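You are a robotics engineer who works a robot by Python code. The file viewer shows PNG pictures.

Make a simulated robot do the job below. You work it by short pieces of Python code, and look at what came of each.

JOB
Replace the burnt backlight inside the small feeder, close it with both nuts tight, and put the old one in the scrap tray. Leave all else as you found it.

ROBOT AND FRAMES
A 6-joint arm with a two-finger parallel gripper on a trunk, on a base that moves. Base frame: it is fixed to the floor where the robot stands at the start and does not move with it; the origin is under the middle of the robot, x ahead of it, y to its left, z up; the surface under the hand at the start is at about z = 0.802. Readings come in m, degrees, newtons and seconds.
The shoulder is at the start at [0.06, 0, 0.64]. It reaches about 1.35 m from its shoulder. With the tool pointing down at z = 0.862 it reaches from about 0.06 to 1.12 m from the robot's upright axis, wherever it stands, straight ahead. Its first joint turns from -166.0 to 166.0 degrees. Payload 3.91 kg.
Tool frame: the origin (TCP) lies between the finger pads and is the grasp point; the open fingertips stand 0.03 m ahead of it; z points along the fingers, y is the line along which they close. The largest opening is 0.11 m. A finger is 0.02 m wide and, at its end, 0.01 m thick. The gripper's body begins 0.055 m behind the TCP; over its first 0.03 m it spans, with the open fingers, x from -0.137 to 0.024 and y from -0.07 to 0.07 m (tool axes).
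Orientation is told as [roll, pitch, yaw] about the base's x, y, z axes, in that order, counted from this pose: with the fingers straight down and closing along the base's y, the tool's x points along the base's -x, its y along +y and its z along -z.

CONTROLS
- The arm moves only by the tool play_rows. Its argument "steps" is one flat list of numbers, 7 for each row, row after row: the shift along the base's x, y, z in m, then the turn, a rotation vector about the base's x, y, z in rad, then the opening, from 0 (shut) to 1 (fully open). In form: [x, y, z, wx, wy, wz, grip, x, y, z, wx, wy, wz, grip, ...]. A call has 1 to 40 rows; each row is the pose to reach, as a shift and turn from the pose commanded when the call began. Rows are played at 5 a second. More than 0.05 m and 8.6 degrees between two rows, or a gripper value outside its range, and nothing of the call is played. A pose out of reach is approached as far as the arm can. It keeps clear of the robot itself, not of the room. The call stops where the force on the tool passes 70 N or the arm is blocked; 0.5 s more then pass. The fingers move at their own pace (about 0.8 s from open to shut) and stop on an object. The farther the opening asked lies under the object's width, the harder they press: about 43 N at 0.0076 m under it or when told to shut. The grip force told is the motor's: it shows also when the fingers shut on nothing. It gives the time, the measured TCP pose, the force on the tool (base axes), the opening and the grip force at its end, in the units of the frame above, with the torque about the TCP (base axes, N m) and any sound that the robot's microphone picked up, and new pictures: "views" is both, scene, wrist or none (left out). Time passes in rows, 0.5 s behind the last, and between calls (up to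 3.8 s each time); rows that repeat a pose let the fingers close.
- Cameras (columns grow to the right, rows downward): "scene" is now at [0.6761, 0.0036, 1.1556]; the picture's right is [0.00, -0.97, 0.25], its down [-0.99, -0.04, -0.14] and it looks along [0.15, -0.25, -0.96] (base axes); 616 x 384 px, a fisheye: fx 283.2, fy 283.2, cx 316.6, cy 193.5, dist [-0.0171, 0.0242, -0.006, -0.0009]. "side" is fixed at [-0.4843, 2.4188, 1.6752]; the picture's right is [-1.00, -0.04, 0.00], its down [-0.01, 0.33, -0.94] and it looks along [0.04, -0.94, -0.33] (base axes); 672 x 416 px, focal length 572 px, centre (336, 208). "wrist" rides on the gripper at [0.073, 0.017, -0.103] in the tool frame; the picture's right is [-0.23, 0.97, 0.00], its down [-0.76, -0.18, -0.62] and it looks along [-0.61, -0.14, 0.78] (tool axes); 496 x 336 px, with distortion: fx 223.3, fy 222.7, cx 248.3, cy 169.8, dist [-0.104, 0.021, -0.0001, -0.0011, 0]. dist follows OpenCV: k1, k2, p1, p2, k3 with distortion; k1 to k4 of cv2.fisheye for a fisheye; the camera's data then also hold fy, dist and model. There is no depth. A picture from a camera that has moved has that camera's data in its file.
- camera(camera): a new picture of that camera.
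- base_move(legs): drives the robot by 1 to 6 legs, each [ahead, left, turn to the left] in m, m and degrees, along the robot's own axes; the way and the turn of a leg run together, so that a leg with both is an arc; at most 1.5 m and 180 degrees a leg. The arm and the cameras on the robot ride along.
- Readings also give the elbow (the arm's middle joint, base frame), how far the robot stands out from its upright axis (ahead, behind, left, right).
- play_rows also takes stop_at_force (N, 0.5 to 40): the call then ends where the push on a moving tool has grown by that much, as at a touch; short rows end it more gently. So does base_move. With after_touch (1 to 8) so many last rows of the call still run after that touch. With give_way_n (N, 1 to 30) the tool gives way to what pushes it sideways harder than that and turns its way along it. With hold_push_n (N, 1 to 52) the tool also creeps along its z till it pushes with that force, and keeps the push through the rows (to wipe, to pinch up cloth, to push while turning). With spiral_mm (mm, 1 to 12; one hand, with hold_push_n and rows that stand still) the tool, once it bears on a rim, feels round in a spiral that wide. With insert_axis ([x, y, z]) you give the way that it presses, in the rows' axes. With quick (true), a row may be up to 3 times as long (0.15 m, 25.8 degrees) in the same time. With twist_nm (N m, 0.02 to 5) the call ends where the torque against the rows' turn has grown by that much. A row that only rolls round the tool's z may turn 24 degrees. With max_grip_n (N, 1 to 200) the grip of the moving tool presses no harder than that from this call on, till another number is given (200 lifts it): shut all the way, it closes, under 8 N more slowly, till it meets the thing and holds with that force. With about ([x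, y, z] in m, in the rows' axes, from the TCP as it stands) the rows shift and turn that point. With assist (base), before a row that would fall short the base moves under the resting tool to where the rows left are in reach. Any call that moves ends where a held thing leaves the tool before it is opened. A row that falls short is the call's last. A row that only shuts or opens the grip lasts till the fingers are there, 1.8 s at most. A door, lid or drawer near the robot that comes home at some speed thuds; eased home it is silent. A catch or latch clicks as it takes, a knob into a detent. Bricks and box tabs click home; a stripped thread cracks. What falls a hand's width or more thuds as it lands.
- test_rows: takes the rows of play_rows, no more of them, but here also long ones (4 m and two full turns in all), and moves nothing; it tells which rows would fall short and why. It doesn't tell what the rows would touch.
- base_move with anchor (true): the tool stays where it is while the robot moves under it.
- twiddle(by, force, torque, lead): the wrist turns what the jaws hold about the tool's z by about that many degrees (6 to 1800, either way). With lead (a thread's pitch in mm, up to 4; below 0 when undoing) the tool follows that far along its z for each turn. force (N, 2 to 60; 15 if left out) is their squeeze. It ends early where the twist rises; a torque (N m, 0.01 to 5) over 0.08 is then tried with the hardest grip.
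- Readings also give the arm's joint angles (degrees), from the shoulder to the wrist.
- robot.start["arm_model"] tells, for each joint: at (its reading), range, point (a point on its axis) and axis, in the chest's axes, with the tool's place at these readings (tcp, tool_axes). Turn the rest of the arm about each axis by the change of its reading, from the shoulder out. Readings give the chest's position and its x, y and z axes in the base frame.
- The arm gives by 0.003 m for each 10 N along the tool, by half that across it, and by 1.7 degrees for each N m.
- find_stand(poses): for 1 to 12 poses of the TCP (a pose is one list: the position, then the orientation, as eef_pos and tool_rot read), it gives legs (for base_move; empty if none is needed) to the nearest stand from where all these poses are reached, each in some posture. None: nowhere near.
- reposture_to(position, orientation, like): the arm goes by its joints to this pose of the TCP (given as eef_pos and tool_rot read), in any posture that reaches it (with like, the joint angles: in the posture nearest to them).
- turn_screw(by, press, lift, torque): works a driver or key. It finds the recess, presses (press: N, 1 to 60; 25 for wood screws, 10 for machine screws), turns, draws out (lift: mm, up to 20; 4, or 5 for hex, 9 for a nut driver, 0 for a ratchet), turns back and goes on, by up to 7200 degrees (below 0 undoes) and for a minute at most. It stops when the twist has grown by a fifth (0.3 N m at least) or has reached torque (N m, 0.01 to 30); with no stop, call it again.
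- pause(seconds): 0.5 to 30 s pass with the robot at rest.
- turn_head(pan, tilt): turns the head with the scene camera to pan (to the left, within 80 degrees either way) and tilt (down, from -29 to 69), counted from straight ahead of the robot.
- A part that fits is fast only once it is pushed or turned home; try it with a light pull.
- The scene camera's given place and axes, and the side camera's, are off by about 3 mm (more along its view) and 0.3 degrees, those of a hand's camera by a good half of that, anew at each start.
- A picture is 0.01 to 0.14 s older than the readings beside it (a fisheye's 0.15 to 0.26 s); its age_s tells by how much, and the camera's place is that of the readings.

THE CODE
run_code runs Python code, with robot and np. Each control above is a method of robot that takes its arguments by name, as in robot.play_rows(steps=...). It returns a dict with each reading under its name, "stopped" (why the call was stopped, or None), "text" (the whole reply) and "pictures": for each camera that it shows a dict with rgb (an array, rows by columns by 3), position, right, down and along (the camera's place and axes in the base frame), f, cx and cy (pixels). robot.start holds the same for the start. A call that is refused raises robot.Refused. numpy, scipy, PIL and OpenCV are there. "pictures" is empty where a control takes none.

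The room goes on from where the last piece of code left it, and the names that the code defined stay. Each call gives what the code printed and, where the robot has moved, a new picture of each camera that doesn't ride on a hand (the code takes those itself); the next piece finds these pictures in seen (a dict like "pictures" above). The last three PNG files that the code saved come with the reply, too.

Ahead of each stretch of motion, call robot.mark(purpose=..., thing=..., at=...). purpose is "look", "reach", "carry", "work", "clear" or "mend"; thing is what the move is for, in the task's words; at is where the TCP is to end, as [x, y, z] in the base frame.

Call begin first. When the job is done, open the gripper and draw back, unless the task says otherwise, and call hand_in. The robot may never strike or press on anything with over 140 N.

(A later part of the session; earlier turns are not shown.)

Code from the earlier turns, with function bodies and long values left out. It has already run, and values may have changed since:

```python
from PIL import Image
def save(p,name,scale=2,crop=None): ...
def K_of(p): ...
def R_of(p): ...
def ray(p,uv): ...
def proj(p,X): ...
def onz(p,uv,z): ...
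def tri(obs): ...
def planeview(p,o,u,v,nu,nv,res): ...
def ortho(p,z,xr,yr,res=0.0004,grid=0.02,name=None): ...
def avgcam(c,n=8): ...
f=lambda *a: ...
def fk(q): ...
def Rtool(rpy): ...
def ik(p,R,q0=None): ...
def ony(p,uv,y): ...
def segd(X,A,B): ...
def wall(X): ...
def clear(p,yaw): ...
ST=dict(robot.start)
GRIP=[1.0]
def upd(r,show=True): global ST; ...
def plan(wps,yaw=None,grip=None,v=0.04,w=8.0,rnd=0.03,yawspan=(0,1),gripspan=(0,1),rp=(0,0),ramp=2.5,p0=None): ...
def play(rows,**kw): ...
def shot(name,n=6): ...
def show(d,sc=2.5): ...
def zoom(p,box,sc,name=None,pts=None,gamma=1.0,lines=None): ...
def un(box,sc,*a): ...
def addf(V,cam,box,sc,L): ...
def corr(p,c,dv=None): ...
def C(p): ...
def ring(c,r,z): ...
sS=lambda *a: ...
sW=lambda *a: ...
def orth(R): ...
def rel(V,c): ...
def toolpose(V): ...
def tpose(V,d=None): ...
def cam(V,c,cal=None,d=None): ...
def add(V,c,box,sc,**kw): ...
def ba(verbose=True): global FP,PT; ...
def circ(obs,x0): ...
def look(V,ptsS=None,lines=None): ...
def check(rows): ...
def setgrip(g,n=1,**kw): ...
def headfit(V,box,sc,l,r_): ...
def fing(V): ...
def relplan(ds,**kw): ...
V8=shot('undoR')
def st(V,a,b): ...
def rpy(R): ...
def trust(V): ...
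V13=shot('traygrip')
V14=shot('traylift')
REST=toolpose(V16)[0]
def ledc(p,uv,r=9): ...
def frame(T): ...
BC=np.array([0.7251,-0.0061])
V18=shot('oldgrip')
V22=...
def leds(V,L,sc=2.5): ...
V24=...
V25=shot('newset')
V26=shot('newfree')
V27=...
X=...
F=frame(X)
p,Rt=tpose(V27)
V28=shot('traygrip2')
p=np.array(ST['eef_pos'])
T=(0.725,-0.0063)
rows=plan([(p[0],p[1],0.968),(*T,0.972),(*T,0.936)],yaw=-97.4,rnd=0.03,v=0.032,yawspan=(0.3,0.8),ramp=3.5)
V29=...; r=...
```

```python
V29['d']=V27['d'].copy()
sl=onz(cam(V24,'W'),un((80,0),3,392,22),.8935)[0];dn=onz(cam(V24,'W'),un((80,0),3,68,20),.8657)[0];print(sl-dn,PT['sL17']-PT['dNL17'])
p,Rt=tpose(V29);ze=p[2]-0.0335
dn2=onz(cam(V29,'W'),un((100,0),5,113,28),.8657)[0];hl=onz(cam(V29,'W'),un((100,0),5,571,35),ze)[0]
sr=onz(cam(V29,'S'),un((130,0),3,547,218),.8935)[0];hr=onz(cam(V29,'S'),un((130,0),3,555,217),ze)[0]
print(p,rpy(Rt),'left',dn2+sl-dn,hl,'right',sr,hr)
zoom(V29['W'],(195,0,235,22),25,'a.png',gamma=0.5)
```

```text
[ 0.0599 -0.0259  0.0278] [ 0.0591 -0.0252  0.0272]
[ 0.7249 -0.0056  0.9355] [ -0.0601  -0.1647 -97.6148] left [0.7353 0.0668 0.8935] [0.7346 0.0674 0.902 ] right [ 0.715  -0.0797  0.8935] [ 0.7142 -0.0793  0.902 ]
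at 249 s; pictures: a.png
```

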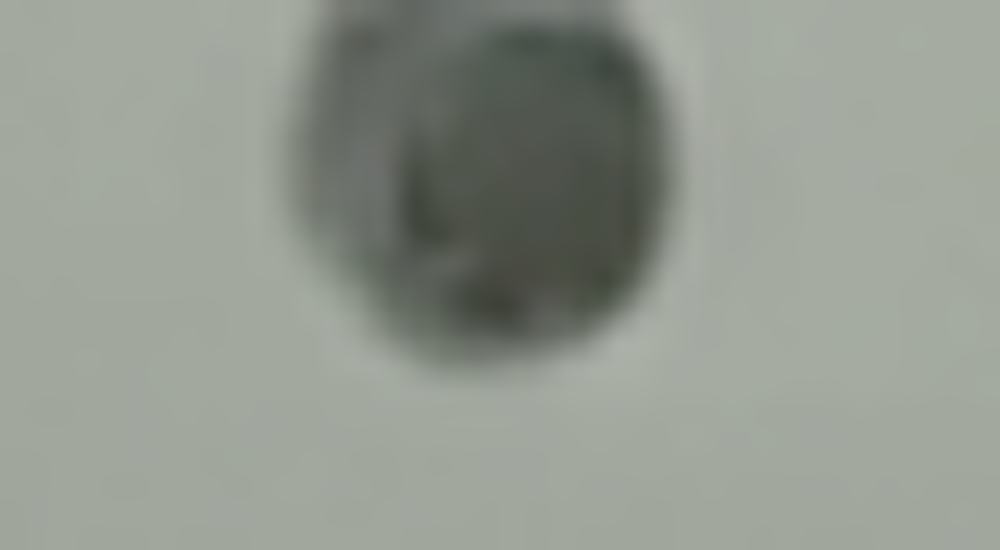

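```python
r=play(relplan([(0.0006,-0.0004,-0.003),(0.0006,-0.0004,-0.0245)],v=0.003,rnd=0.001),stop_at_force=4,max_grip_n=25)
V30=shot('trayset');V30['d']=V27['d'].copy();print(toolpose(V30)[0],rpy(toolpose(V30)[1]))
Image.fromarray(np.vstack([zoom(V['S'],(130,0,500,200),3,None,gamma=0.8) for V in (V13,V30)])).save('a.png')
Image.fromarray(np.vstack([zoom(V['W'],(100,0,350,90),5,None,gamma=0.6) for V in (V13,V30)])).save('b.png')
```

```text
{'stopped': "stopped in row 11: the force on the tool changed by as much as was asked; the commanded pose now lies on the row's line, as far along as the tool got", 'clock': 251.7, 'eef_pos': [0.7263, -0.0063, 0.9148], 'tool_rot': [-0.1, -0.2, -97.6], 'force': [1.0, 0.0, -1.2], 'torque': [0.02, -0.03, -0.01], 'opening': 0.0795, 'grasp_force': 25.2} ["joints allow a turn about the tool's z of: [70.0, -270.0]", "stopped in row 11: the force on the tool changed by as much as was asked; the commanded pose now lies on the row's line, as far along as the tool got"]
[ 0.7254 -0.0062  0.9151] [ -0.1009  -0.1808 -97.5969]
at 252 s; pictures: scene, side, a.png, b.png
```

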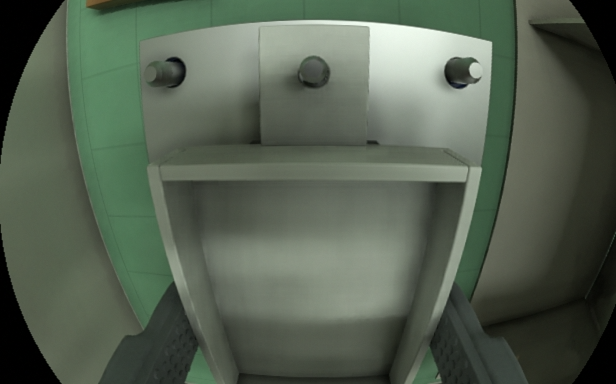

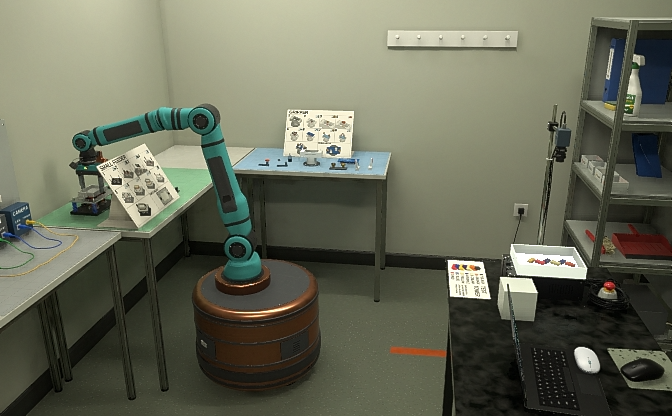

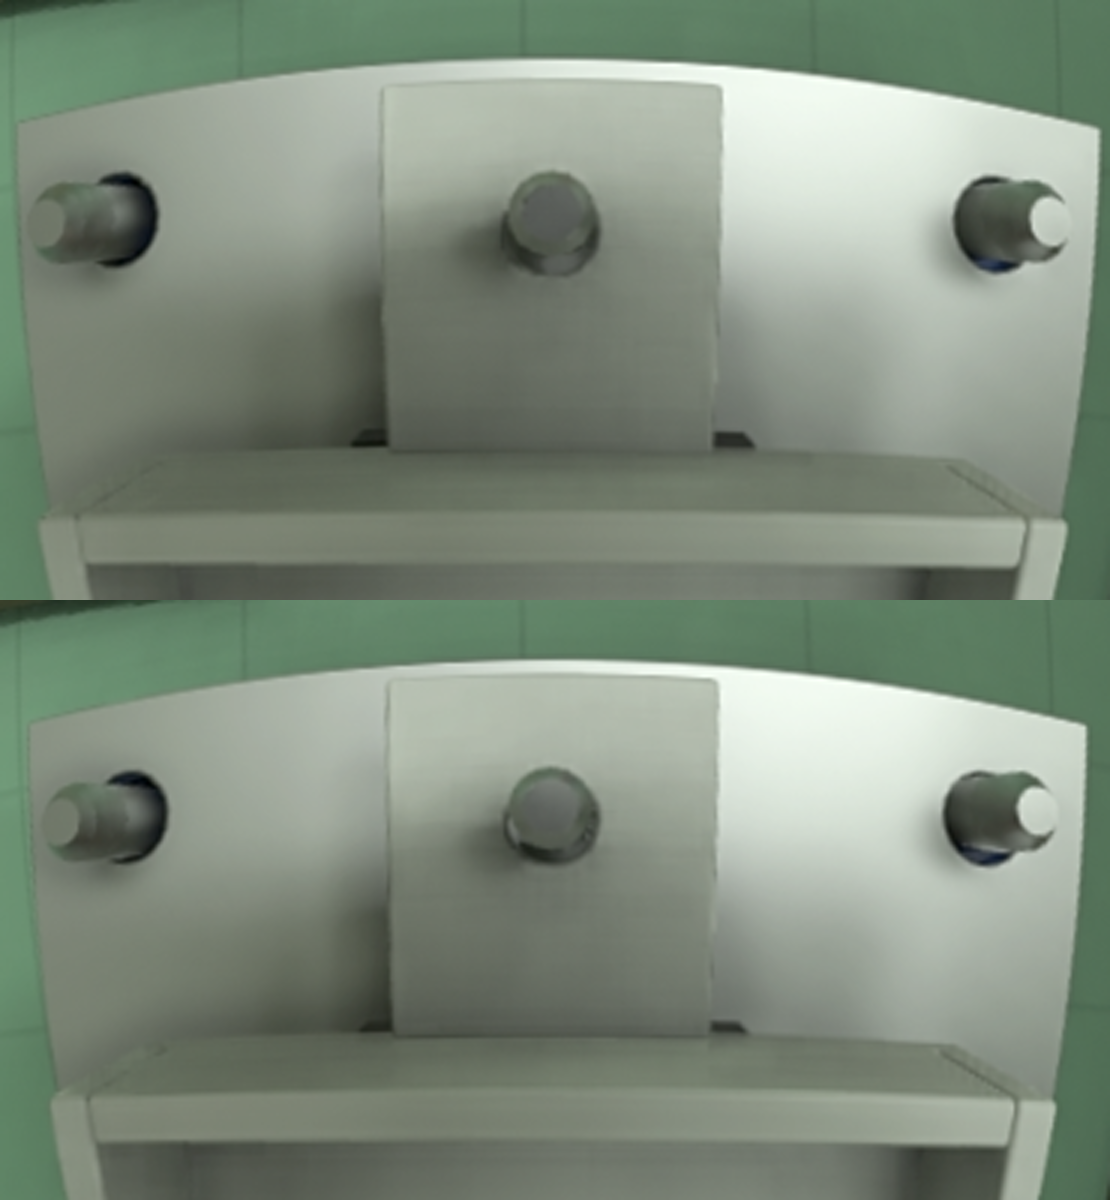

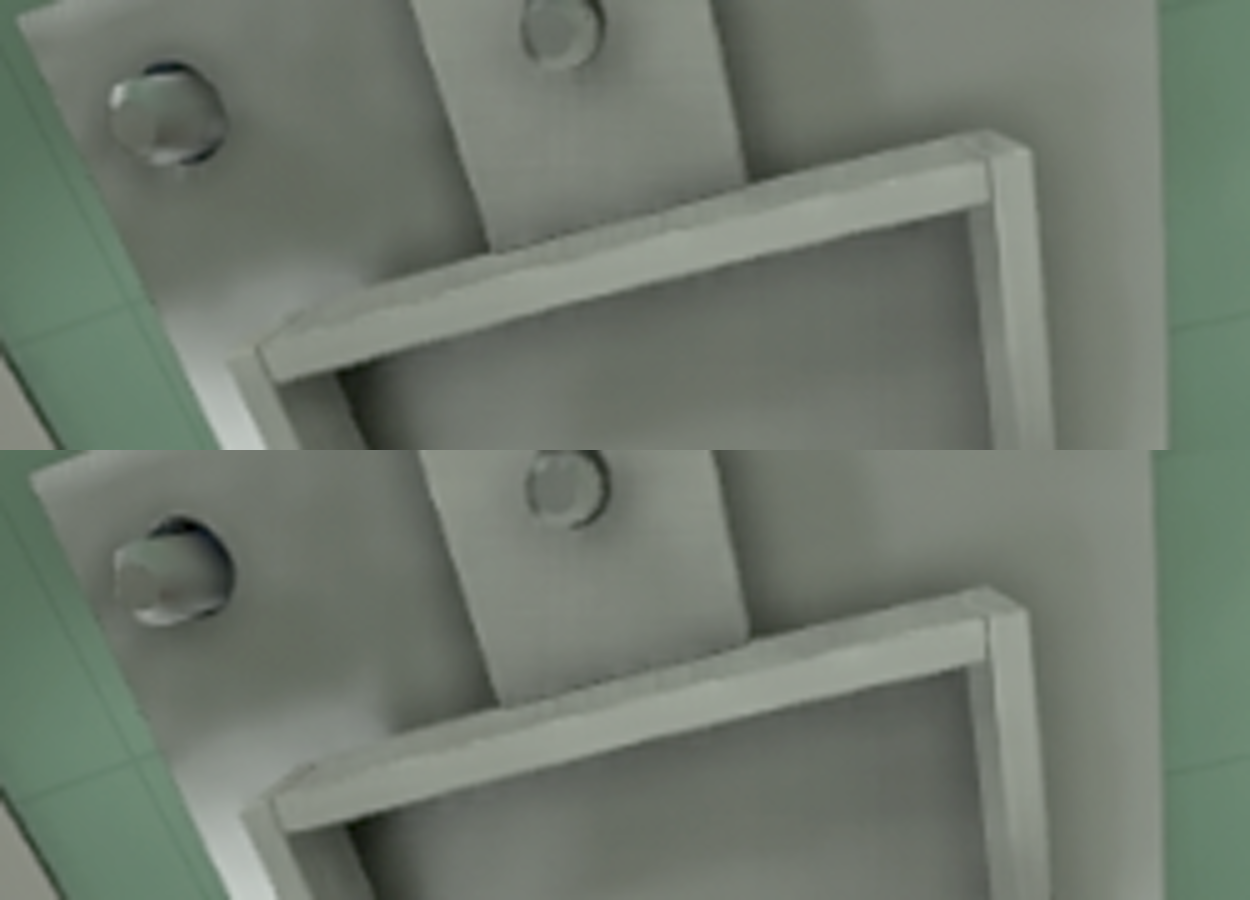

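```python
headfit(V8,(170,160),4,(310,516),(820,518))
c,e=circ([(cam(V8,'S'),sS(565,761,405,660,725,660)),(cam(V8,'W'),sW(436,590,645,585,545,678))],[.716,-.08,.91,.013]);rim=st(V8,(541,97),(611,771));print('after 3.5 turns: nut over rim',c[2]-rim[2],'tight',0.9108-0.8989)
robot.mark(purpose='clear',thing='feeder platform (cover)',at=[0.725,-0.006,0.96])
setgrip(0.86);V31=shot('trayfree');trust(V31);p=np.array(ST['eef_pos']);PN=np.array([0.7292,-0.3198])
rows=plan([(p[0],p[1],0.985),(0.712,-0.2,0.975),(*PN,0.93),(*PN,0.879)],yaw=60,grip=0.37,rnd=0.035,yawspan=(0.06,0.88),gripspan=(0.12,0.6),v=0.035,w=8.4)
if check(rows)>0.008:
    robot.mark(purpose='reach',thing='right nut',at=[*PN,0.8586])
    r=play(rows);V32=shot('pickN');look(V32,fing(V32),[ring(PN,.0133,.8365)])
```

```text
head [ 0.0061 -0.0034] [-0.3  0.2  0.3 -0.2]
[ 0.6797 -0.0555  0.8986] [array([-0.1, -0. ]), array([-0.,  0.])]
after 3.5 turns: nut over rim 0.01564946583302551 tight 0.011900000000000022
{'stopped': None, 'clock': 252.7, 'eef_pos': [0.7268, -0.0062, 0.9147], 'tool_rot': [-0.1, -0.2, -97.6], 'force': [0.3, 0.8, -0.8], 'torque': [0.0, 0.01, -0.01], 'opening': 0.0944, 'grasp_force': 0.1} ['mean force: [-0.02, -0.19, -0.07]', "joints allow a turn about the tool's z of: [70.0, -270.0]"]
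rows 24 wall, hand-sheet, forearm-sheet [0.021  0.0778 0.0422] q6 -86.0
{'stopped': None, 'clock': 258.3, 'eef_pos': [0.728, -0.3199, 0.878], 'tool_rot': [0.4, 0.2, 59.9], 'force': [-0.2, 0.1, 0.2], 'torque': [0.01, -0.01, -0.01], 'opening': 0.0405, 'grasp_force': 0.1} ["joints allow a turn about the tool's z of: [250.0, -80.0]"]
at 258 s; pictures: scene, side, a.png, b.png
```

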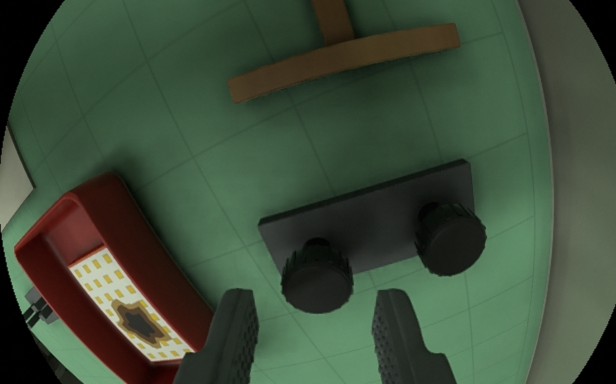

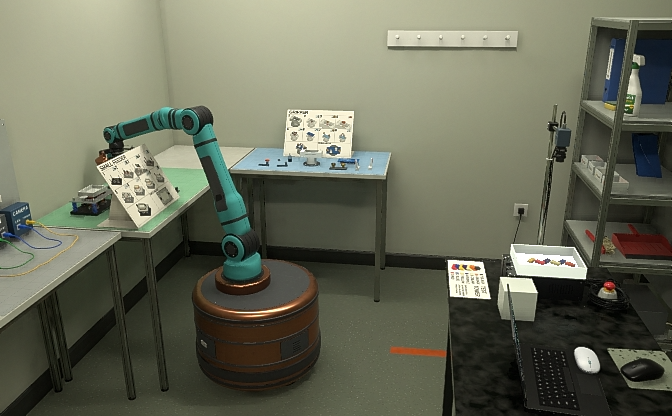

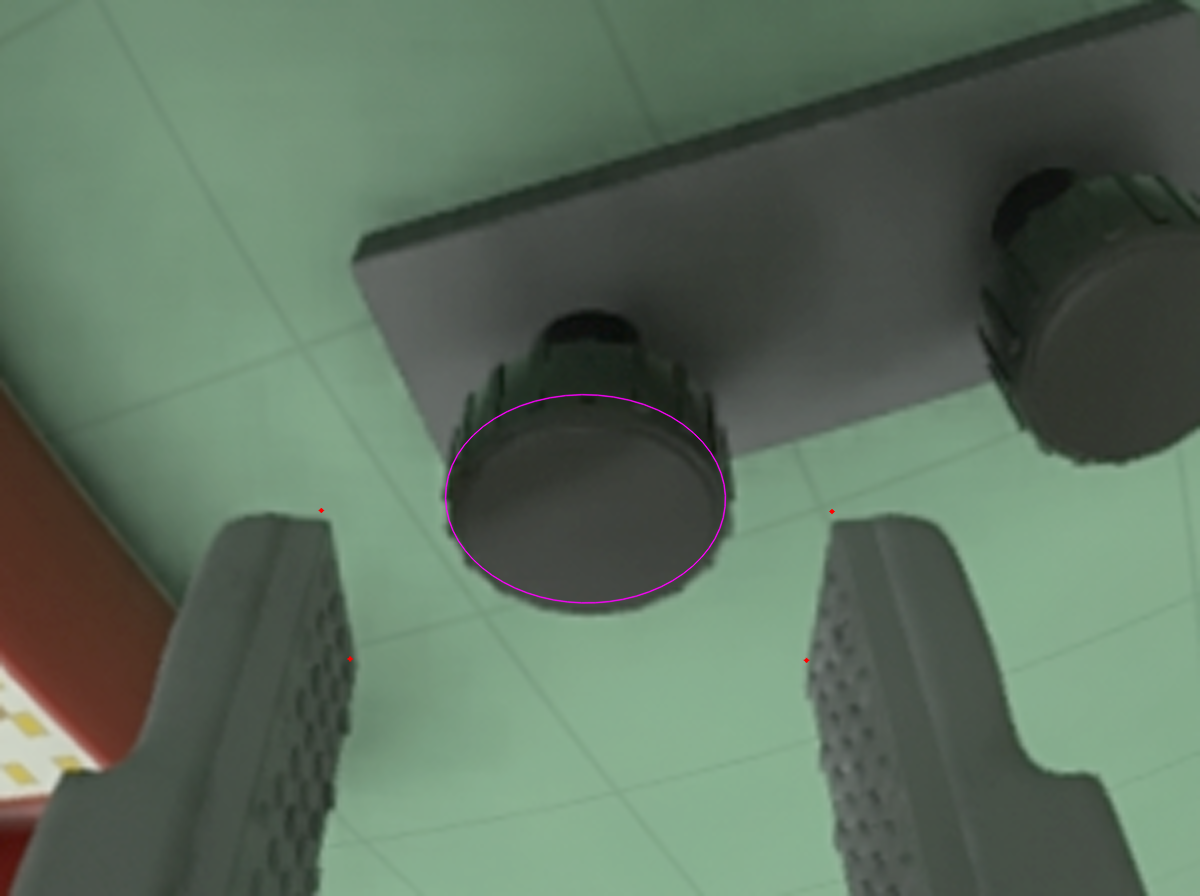

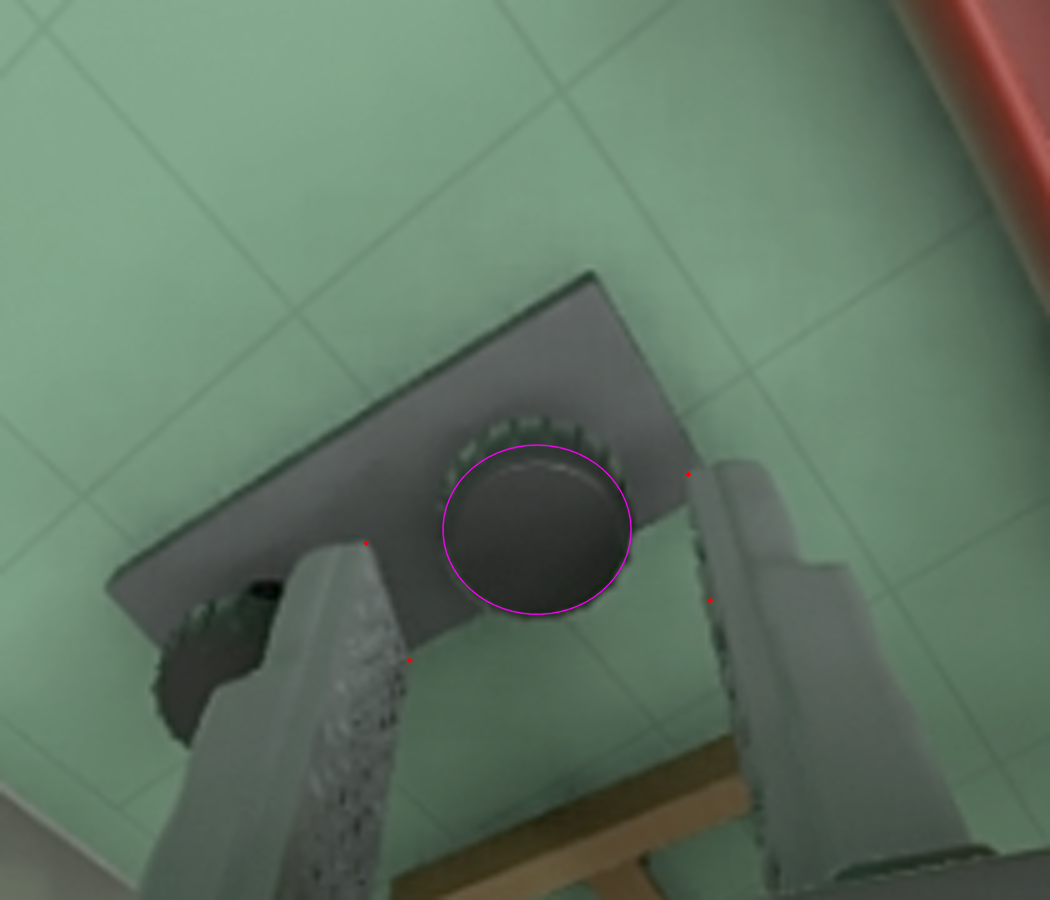

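```python
headfit(V32,(170,160),4,(328,521),(832,522))
c,e=circ([(cam(V32,'S'),sS(590,614,447,512,733,512,590,410)),(cam(V32,'W'),sW(441,532,633,530,538,618))],[.729,-.32,.836,.013]);p,Rt=tpose(V32);print(c,e,p)
assert np.linalg.norm(c[:2]-PN)<0.002 and abs(c[2]-0.8365)<0.002
trust(V32)
rows=plan([c[:3]+[0,0,0.0215]],yaw=60,v=0.012)
rows=np.vstack([rows,np.r_[rows[-1,:6],0]])
r=play(rows,max_grip_n=20);V33=shot('gripN')
assert 0.024<r['opening']<0.028
SR=np.array([0.7152,-0.0798]);robot.mark(purpose='carry',thing='right nut',at=[*SR,0.937])
trust(V33);p=np.array(ST['eef_pos'])
rows=plan([(p[0],p[1],0.93),(0.72,-0.17,0.985),(*SR,0.985),(*SR,0.958)],yaw=83,rnd=0.035,v=0.035,yawspan=(0.15,0.85),ramp=4)
if check(rows)>0.008:
    r=play(rows,max_grip_n=20);V34=shot('overR');look(V34,np.r_[fing(V34),[[*SR,.8935]]])
```

```text
head [-0.0021 -0.0057] [-0.7 -0.   0.7  0.1]
[ 0.7294 -0.3196  0.8371  0.0134] 0.35 [ 0.7288 -0.3197  0.8781]
{'stopped': None, 'clock': 261.0, 'eef_pos': [0.73, -0.3195, 0.8587], 'tool_rot': [0.0, -0.4, 60.2], 'force': [0.0, -0.9, -0.6], 'torque': [0.05, -0.02, -0.01], 'opening': 0.0256, 'grasp_force': 16.5} ["joints allow a turn about the tool's z of: [250.0, -80.0]"]
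rows 14 wall, hand-sheet, forearm-sheet [0.0425 0.1018 0.034 ] q6 -90.0
{'stopped': None, 'clock': 264.2, 'eef_pos': [0.7141, -0.0784, 0.9577], 'tool_rot': [-0.1, 0.3, 83.0], 'force': [0.8, 0.6, -0.1], 'torque': [0.01, 0.03, -0.02], 'opening': 0.0256, 'grasp_force': 16.3} ["joints allow a turn about the tool's z of: [260.0, -80.0]"]
at 264 s; pictures: scene, side, a.png, b.png
```

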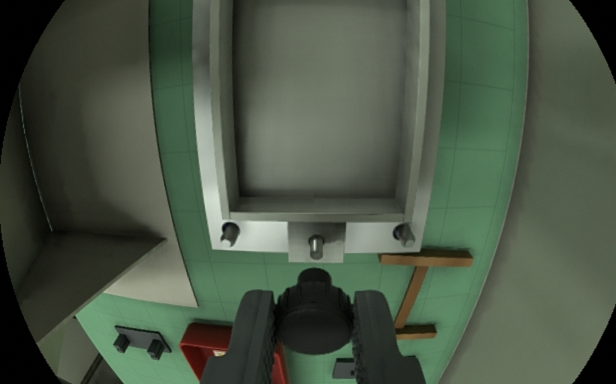

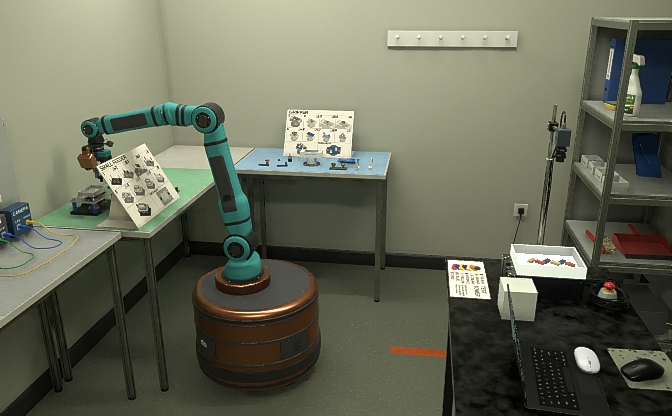

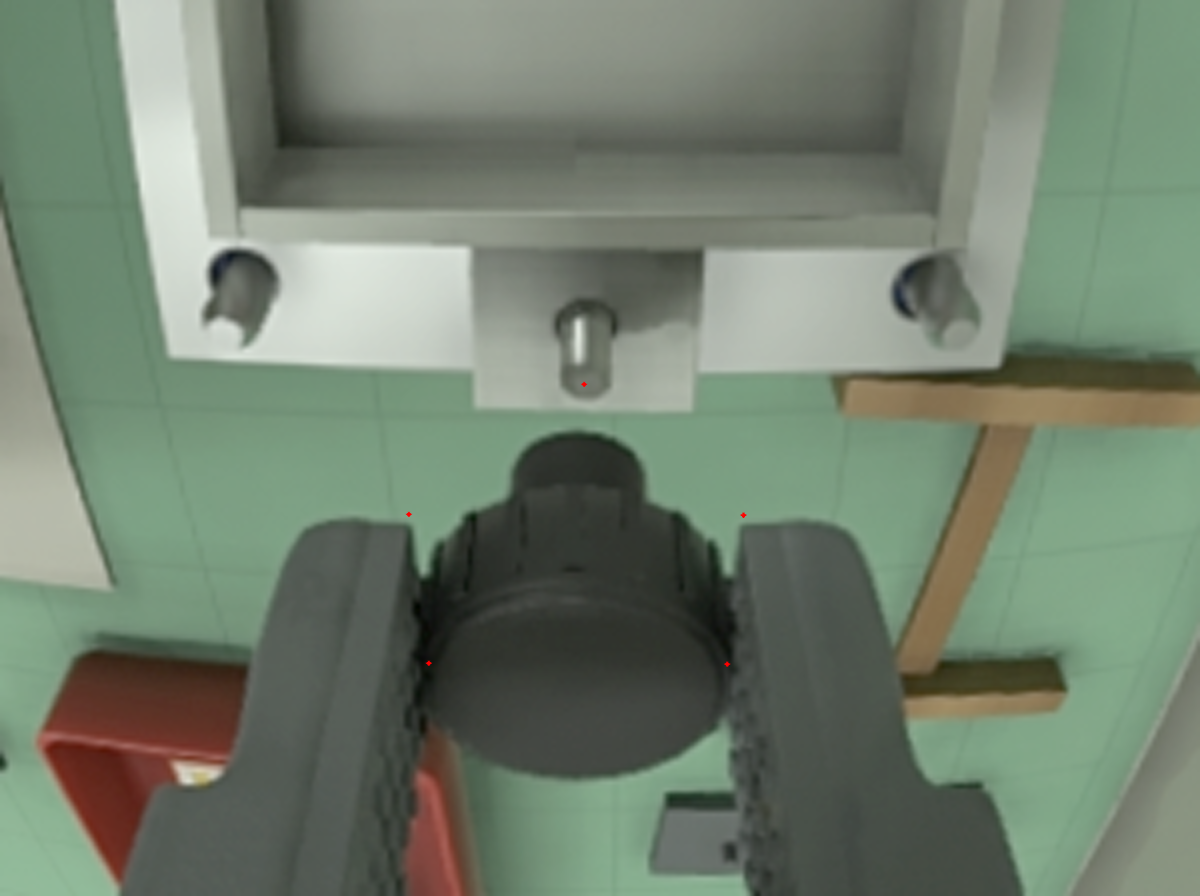

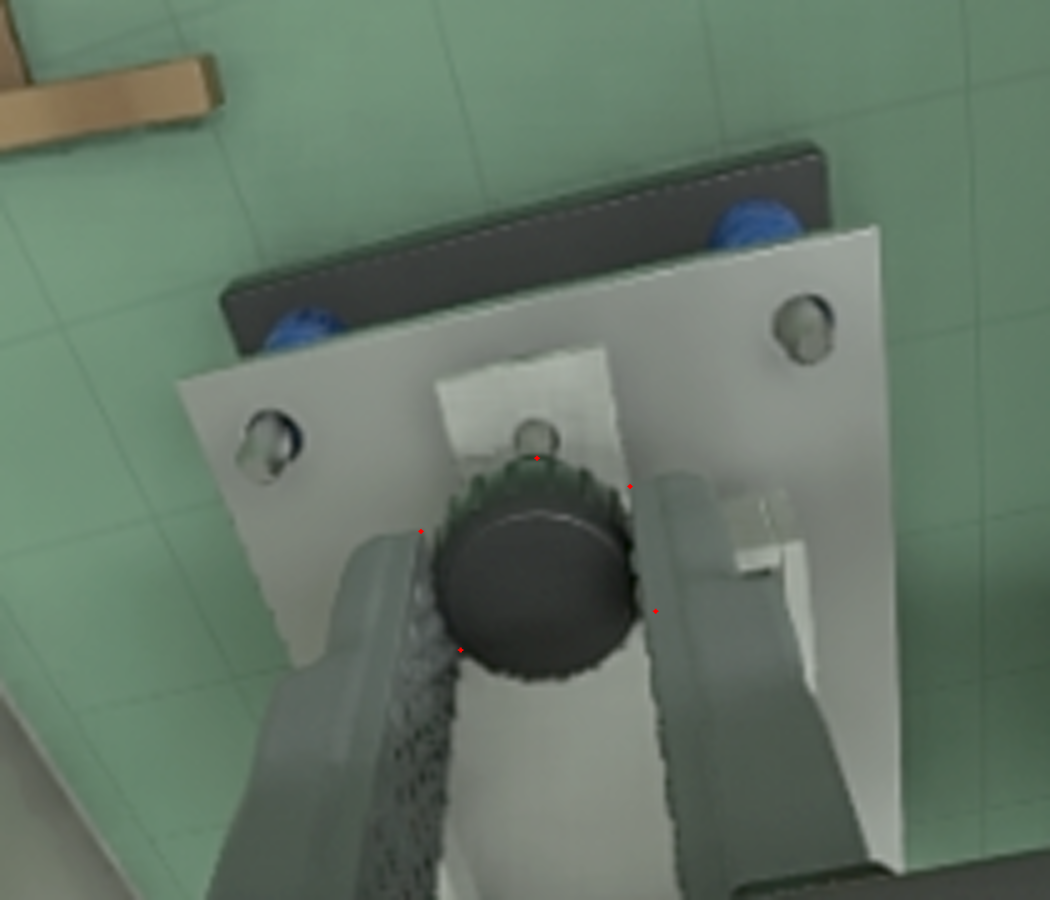

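```python
headfit(V34,(170,160),4,(408,526),(741,526))
hole=st(V34,(586,323),(537,440));e1=st(V34,(474,407),(604,351));e2=st(V34,(692,411),(436,386));rim=st(V34,(208,236),(803,541))
stud=onz(cam(V34,'S'),sS(585,384),(e1[2]+e2[2])/2+0.0115)[0]
c,e=circ([(cam(V34,'S'),sS(576,595,437,680,718,680)),(cam(V34,'W'),sW(540,513,448,588,627,586))],[.715,-.08,.93,.012]);print(c,e)
c2,e=circ([(cam(V34,'S'),sS(576,778,576,580,440,728,714,728)),(cam(V34,'W'),sW(540,679,434,585))],[.715,-.08,.93,.013]);print(c2,e)
p,Rt=tpose(V34);print(p,rpy(Rt),'nut top in tool',(c[:3]-p)@Rt,(c2[:3]-p)@Rt,'stud',stud)
print(onz(cam(V34,'S'),sS(578,431,512,478,645,478),c[2]-.028))
```

```text
head [ 0.0007 -0.006 ] [-0.1 -0.1  0.1  0.1]
[ 0.7159 -0.0778  0.8813] [array([0.1, 0. ]), array([ 0.1, -0. ])]
[ 0.7004 -0.0884  0.8817] [array([0.4, 0. ]), array([ 0.2, -0. ])]
[ 0.7277 -0.0924  0.8818] [array([0.5, 0.1]), array([ 0.3, -0.1])]
[ 0.6791 -0.0533  0.8975] [array([-0.1, -0. ]), array([-0.1, -0. ])]
[ 0.7149 -0.0797  0.9368  0.0114] 0.2
[ 0.7148 -0.0799  0.9367  0.0131] 0.07
[ 0.7148 -0.0783  0.9581] [-0.123   0.3225 82.9304] nut top in tool [ 0.0013 -0.0002  0.0213] [ 0.0015 -0.0001  0.0215] stud [ 0.7156 -0.0786  0.8932]
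[[ 0.7156 -0.0735  0.9088]
 [ 0.7082 -0.0787  0.9088]
 [ 0.7216 -0.0804  0.9088]]
at 264 s; pictures: none, as the robot has not moved
```

```python
trust(V34)
r=play(relplan([(0.0008,0.0014,-0.007),(0.0008,0.0014,-0.0255)],yaw=83,yawspan=(0,0.3),v=0.0035,rnd=0.002),stop_at_force=3,max_grip_n=20)
V35=shot('onR');V35['d']=V34['d'].copy();print(toolpose(V35)[0],rpy(toolpose(V35)[1]));look(V35)
```

```text
{'stopped': "stopped in row 10: the force on the tool changed by as much as was asked; the commanded pose now lies on the row's line, as far along as the tool got", 'clock': 266.7, 'eef_pos': [0.7155, -0.0786, 0.9363], 'tool_rot': [0.0, -0.2, 83.0], 'force': [1.0, 0.4, -1.2], 'torque': [0.0, -0.05, 0.0], 'opening': 0.0256, 'grasp_force': 16.4} ["joints allow a turn about the tool's z of: [260.0, -80.0]", "stopped in row 10: the force on the tool changed by as much as was asked; the commanded pose now lies on the row's line, as far along as the tool got"]
[ 0.7159 -0.0779  0.9363] [-0.0763 -0.1909 82.9127]
at 267 s; pictures: scene, side, a.png, b.png
```

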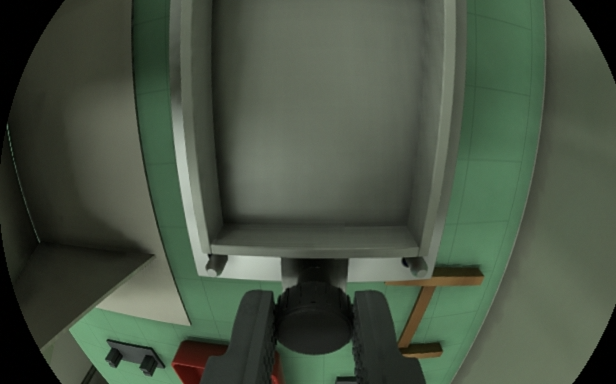

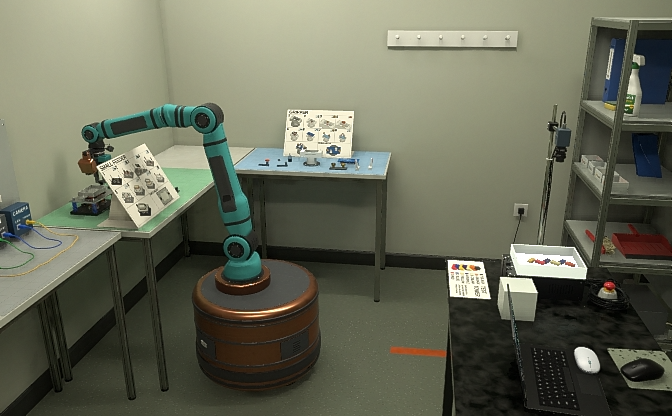

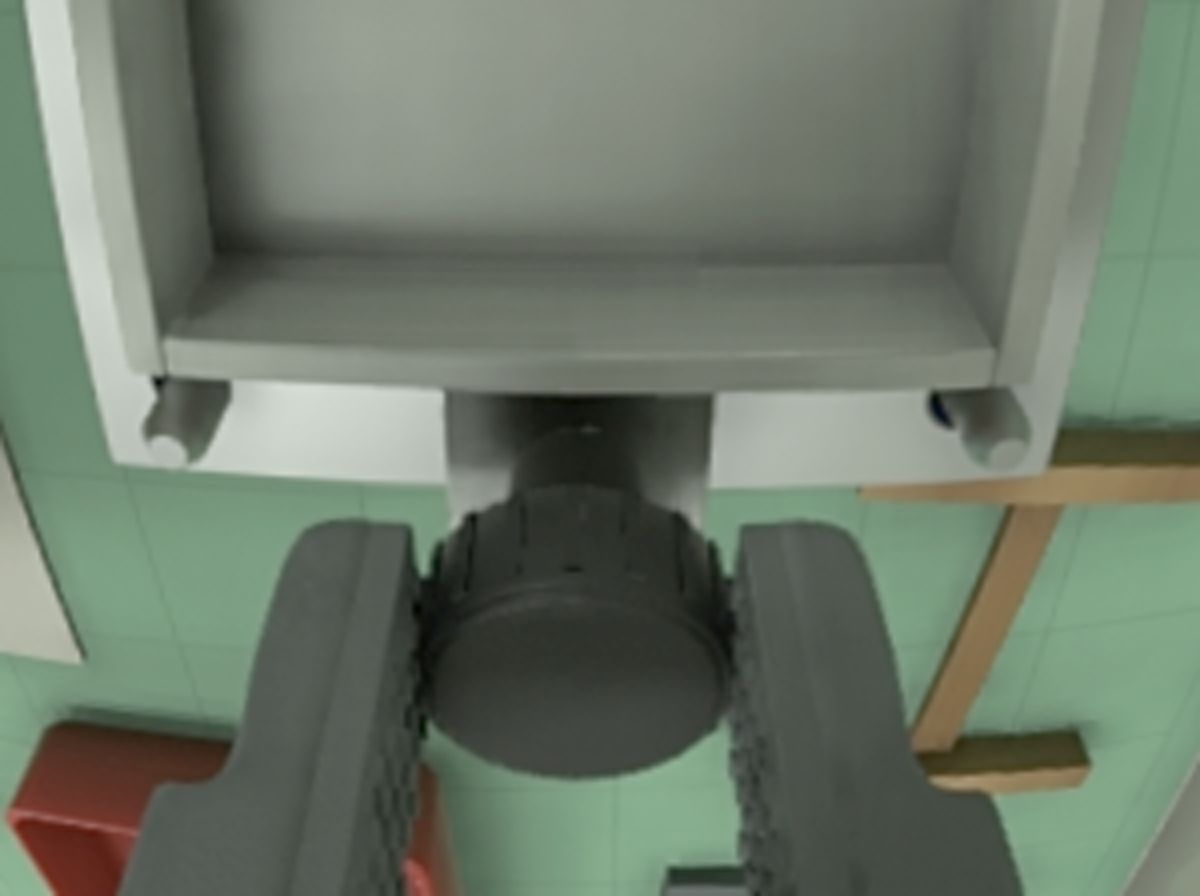

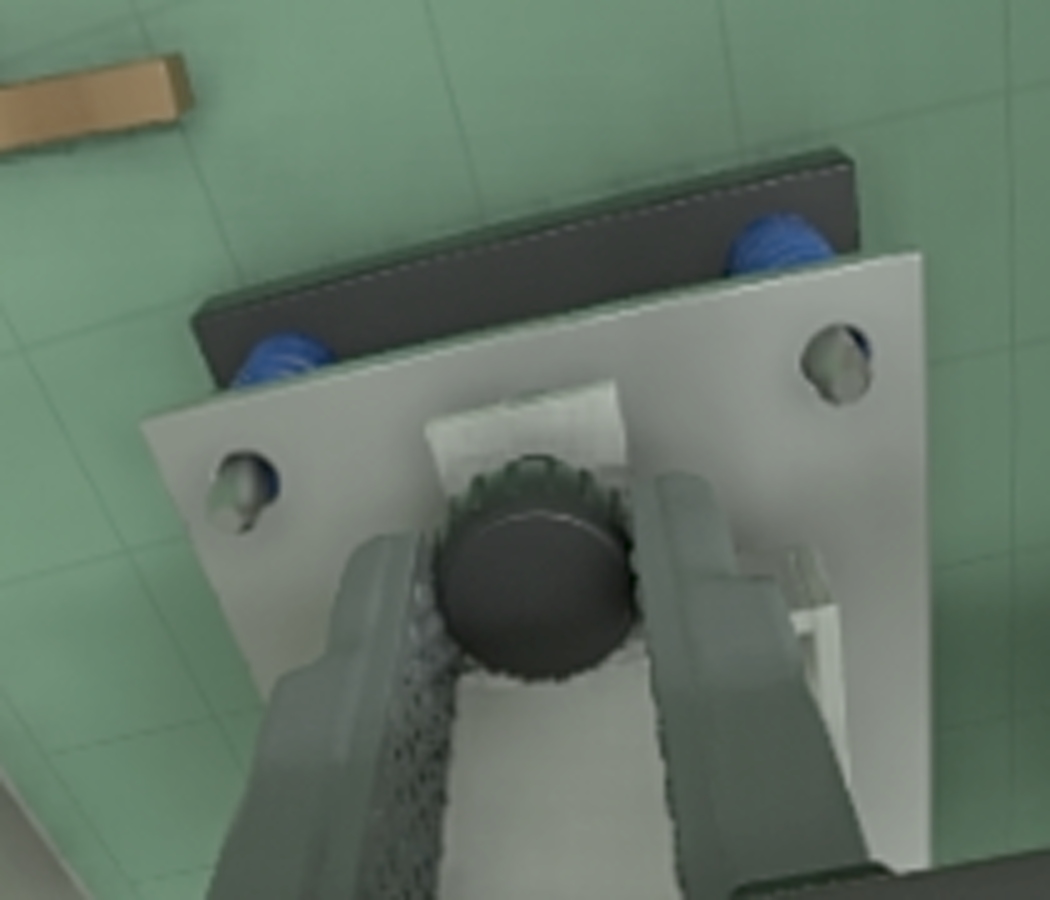

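```python
def rollrows(deg,shift,g,step=20,pre=0):
    n=int(np.ceil(abs(deg)/step))+1;tt=np.linspace(0,n,1001);vel=np.minimum(1,np.minimum(tt,n-tt));S=np.cumsum(vel);S/=S[-1];u=np.interp(np.arange(1,n+1),tt,S)
    return [[*(np.array(shift)*x+[0,0,pre]),0,0,np.radians(deg)*x,g] for x in u]
robot.mark(purpose='work',thing='right nut',at=[*SR,0.932])
off=tpose(V35)[1]@[0.0013,-0.0001,0]
try: r=play(rollrows(-180,(0,0,-0.0005),0,step=15,pre=-0.0008),about=[float(off[0]),float(off[1]),0.0],twist_nm=0.15,max_grip_n=20)
except robot.Refused as e:
    print('refused',e);r=play(rollrows(-180,(0,0,-0.0005),0,step=8.3,pre=-0.0008),about=[float(off[0]),float(off[1]),0.0],twist_nm=0.15,max_grip_n=20)
V36=shot('onR2');print(toolpose(V36)[0],rpy(toolpose(V36)[1]));look(V36)
```

```text
{'stopped': None, 'clock': 270.3, 'eef_pos': [0.7157, -0.0813, 0.9355], 'tool_rot': [-0.1, 0.0, -97.0], 'force': [0.8, 1.4, 1.2], 'torque': [0.03, 0.02, -0.02], 'opening': 0.0256, 'grasp_force': 16.5} ["joints allow a turn about the tool's z of: [80.0, -260.0]"]
[ 0.7152 -0.0813  0.9358] [ -0.063   -0.1039 -96.8956]
at 270 s; pictures: scene, side, a.png, b.png
```

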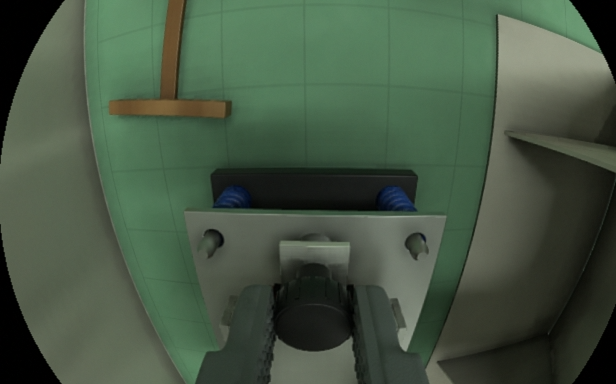

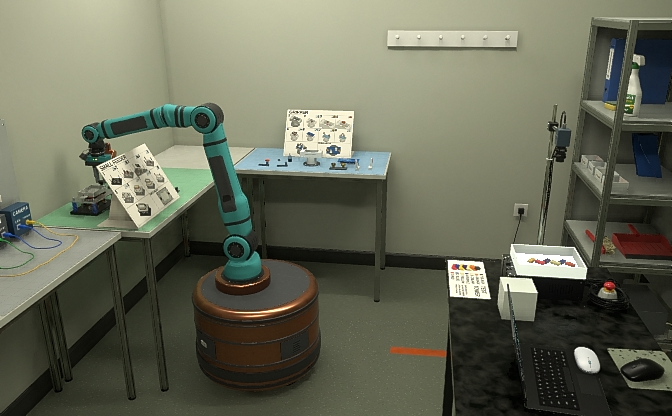

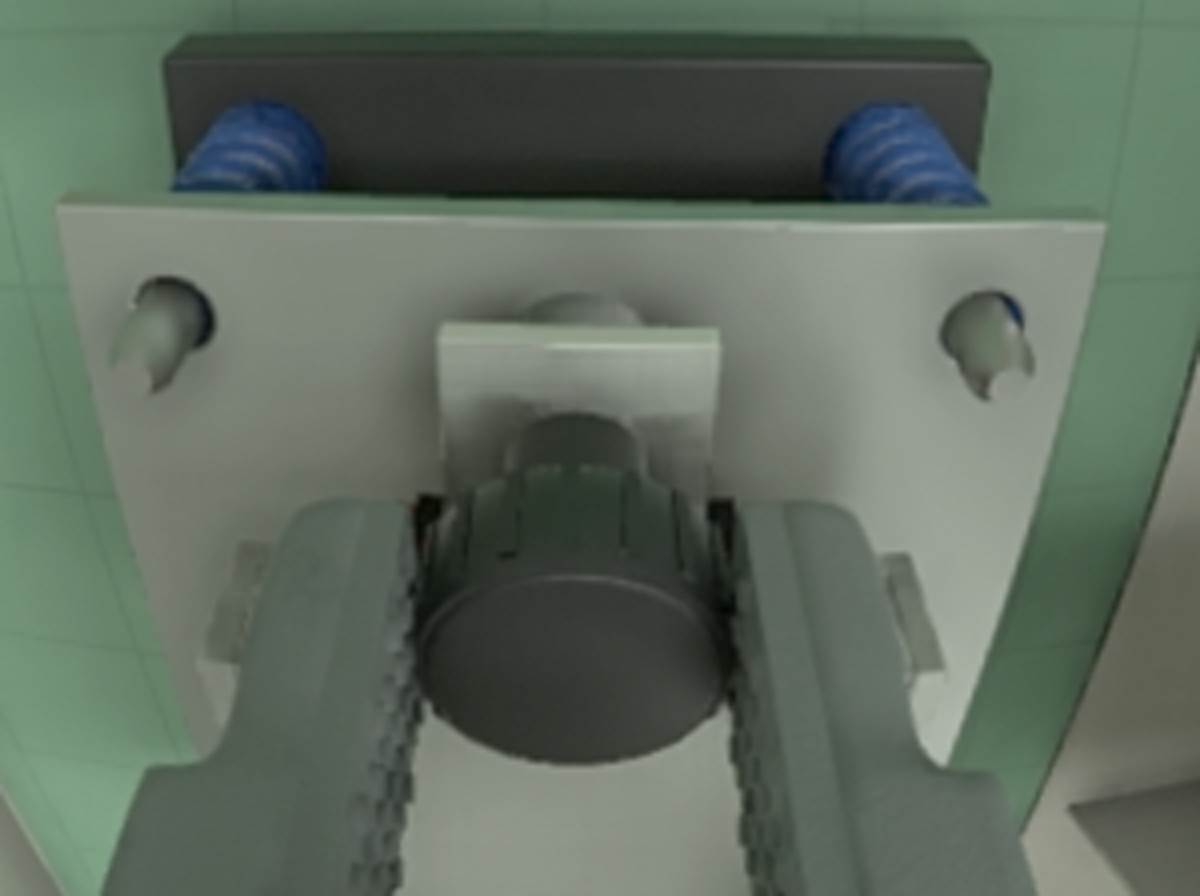

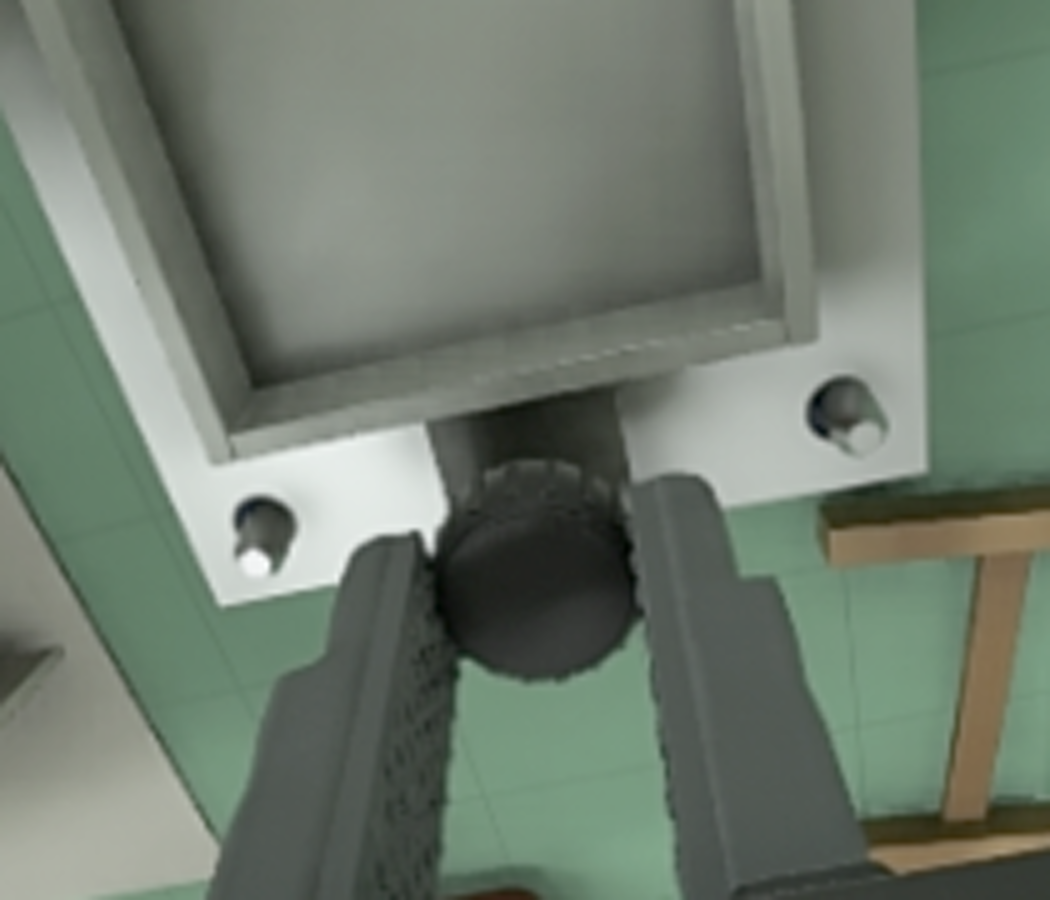

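```python
rows=[[0,0,0,0,0,0,0.33]]+rollrows(180,(0.0002,0.0014,0.0002),0.33,step=22)
r=play(rows)
r=upd(robot.twiddle(by=1800,force=15,lead=1.0));GRIP[0]=r['opening']/0.11
V37=shot('downR');print(toolpose(V37)[0],rpy(toolpose(V37)[1]));look(V37)
```

```text
{'stopped': None, 'clock': 273.3, 'eef_pos': [0.7149, -0.0794, 0.9343], 'tool_rot': [-0.3, 0.1, 83.0], 'force': [-0.1, -0.4, -0.4], 'torque': [0.0, -0.02, 0.02], 'opening': 0.0369, 'grasp_force': 0.0} ["joints allow a turn about the tool's z of: [260.0, -80.0]"]
{'stopped': 'it turns too hard, or the strokes slip, at about 0.42 N m', 'clock': 340.1, 'eef_pos': [0.7156, -0.0787, 0.9309], 'tool_rot': [0.2, 0.3, 46.4], 'force': [0.6, -0.4, -0.2], 'torque': [0.0, -0.02, 0.0], 'opening': 0.0405, 'grasp_force': 0.1} ['mean force: [0.36, -0.45, 0.4]', 'fingers rolled: 1293.0', 'strokes: 11', 'stopped: it turns too hard, or the strokes slip, at about 0.42 N m']
[ 0.716  -0.079   0.9308] [ 0.1442  0.234  46.4569]
at 340 s; pictures: scene, side, a.png, b.png
```

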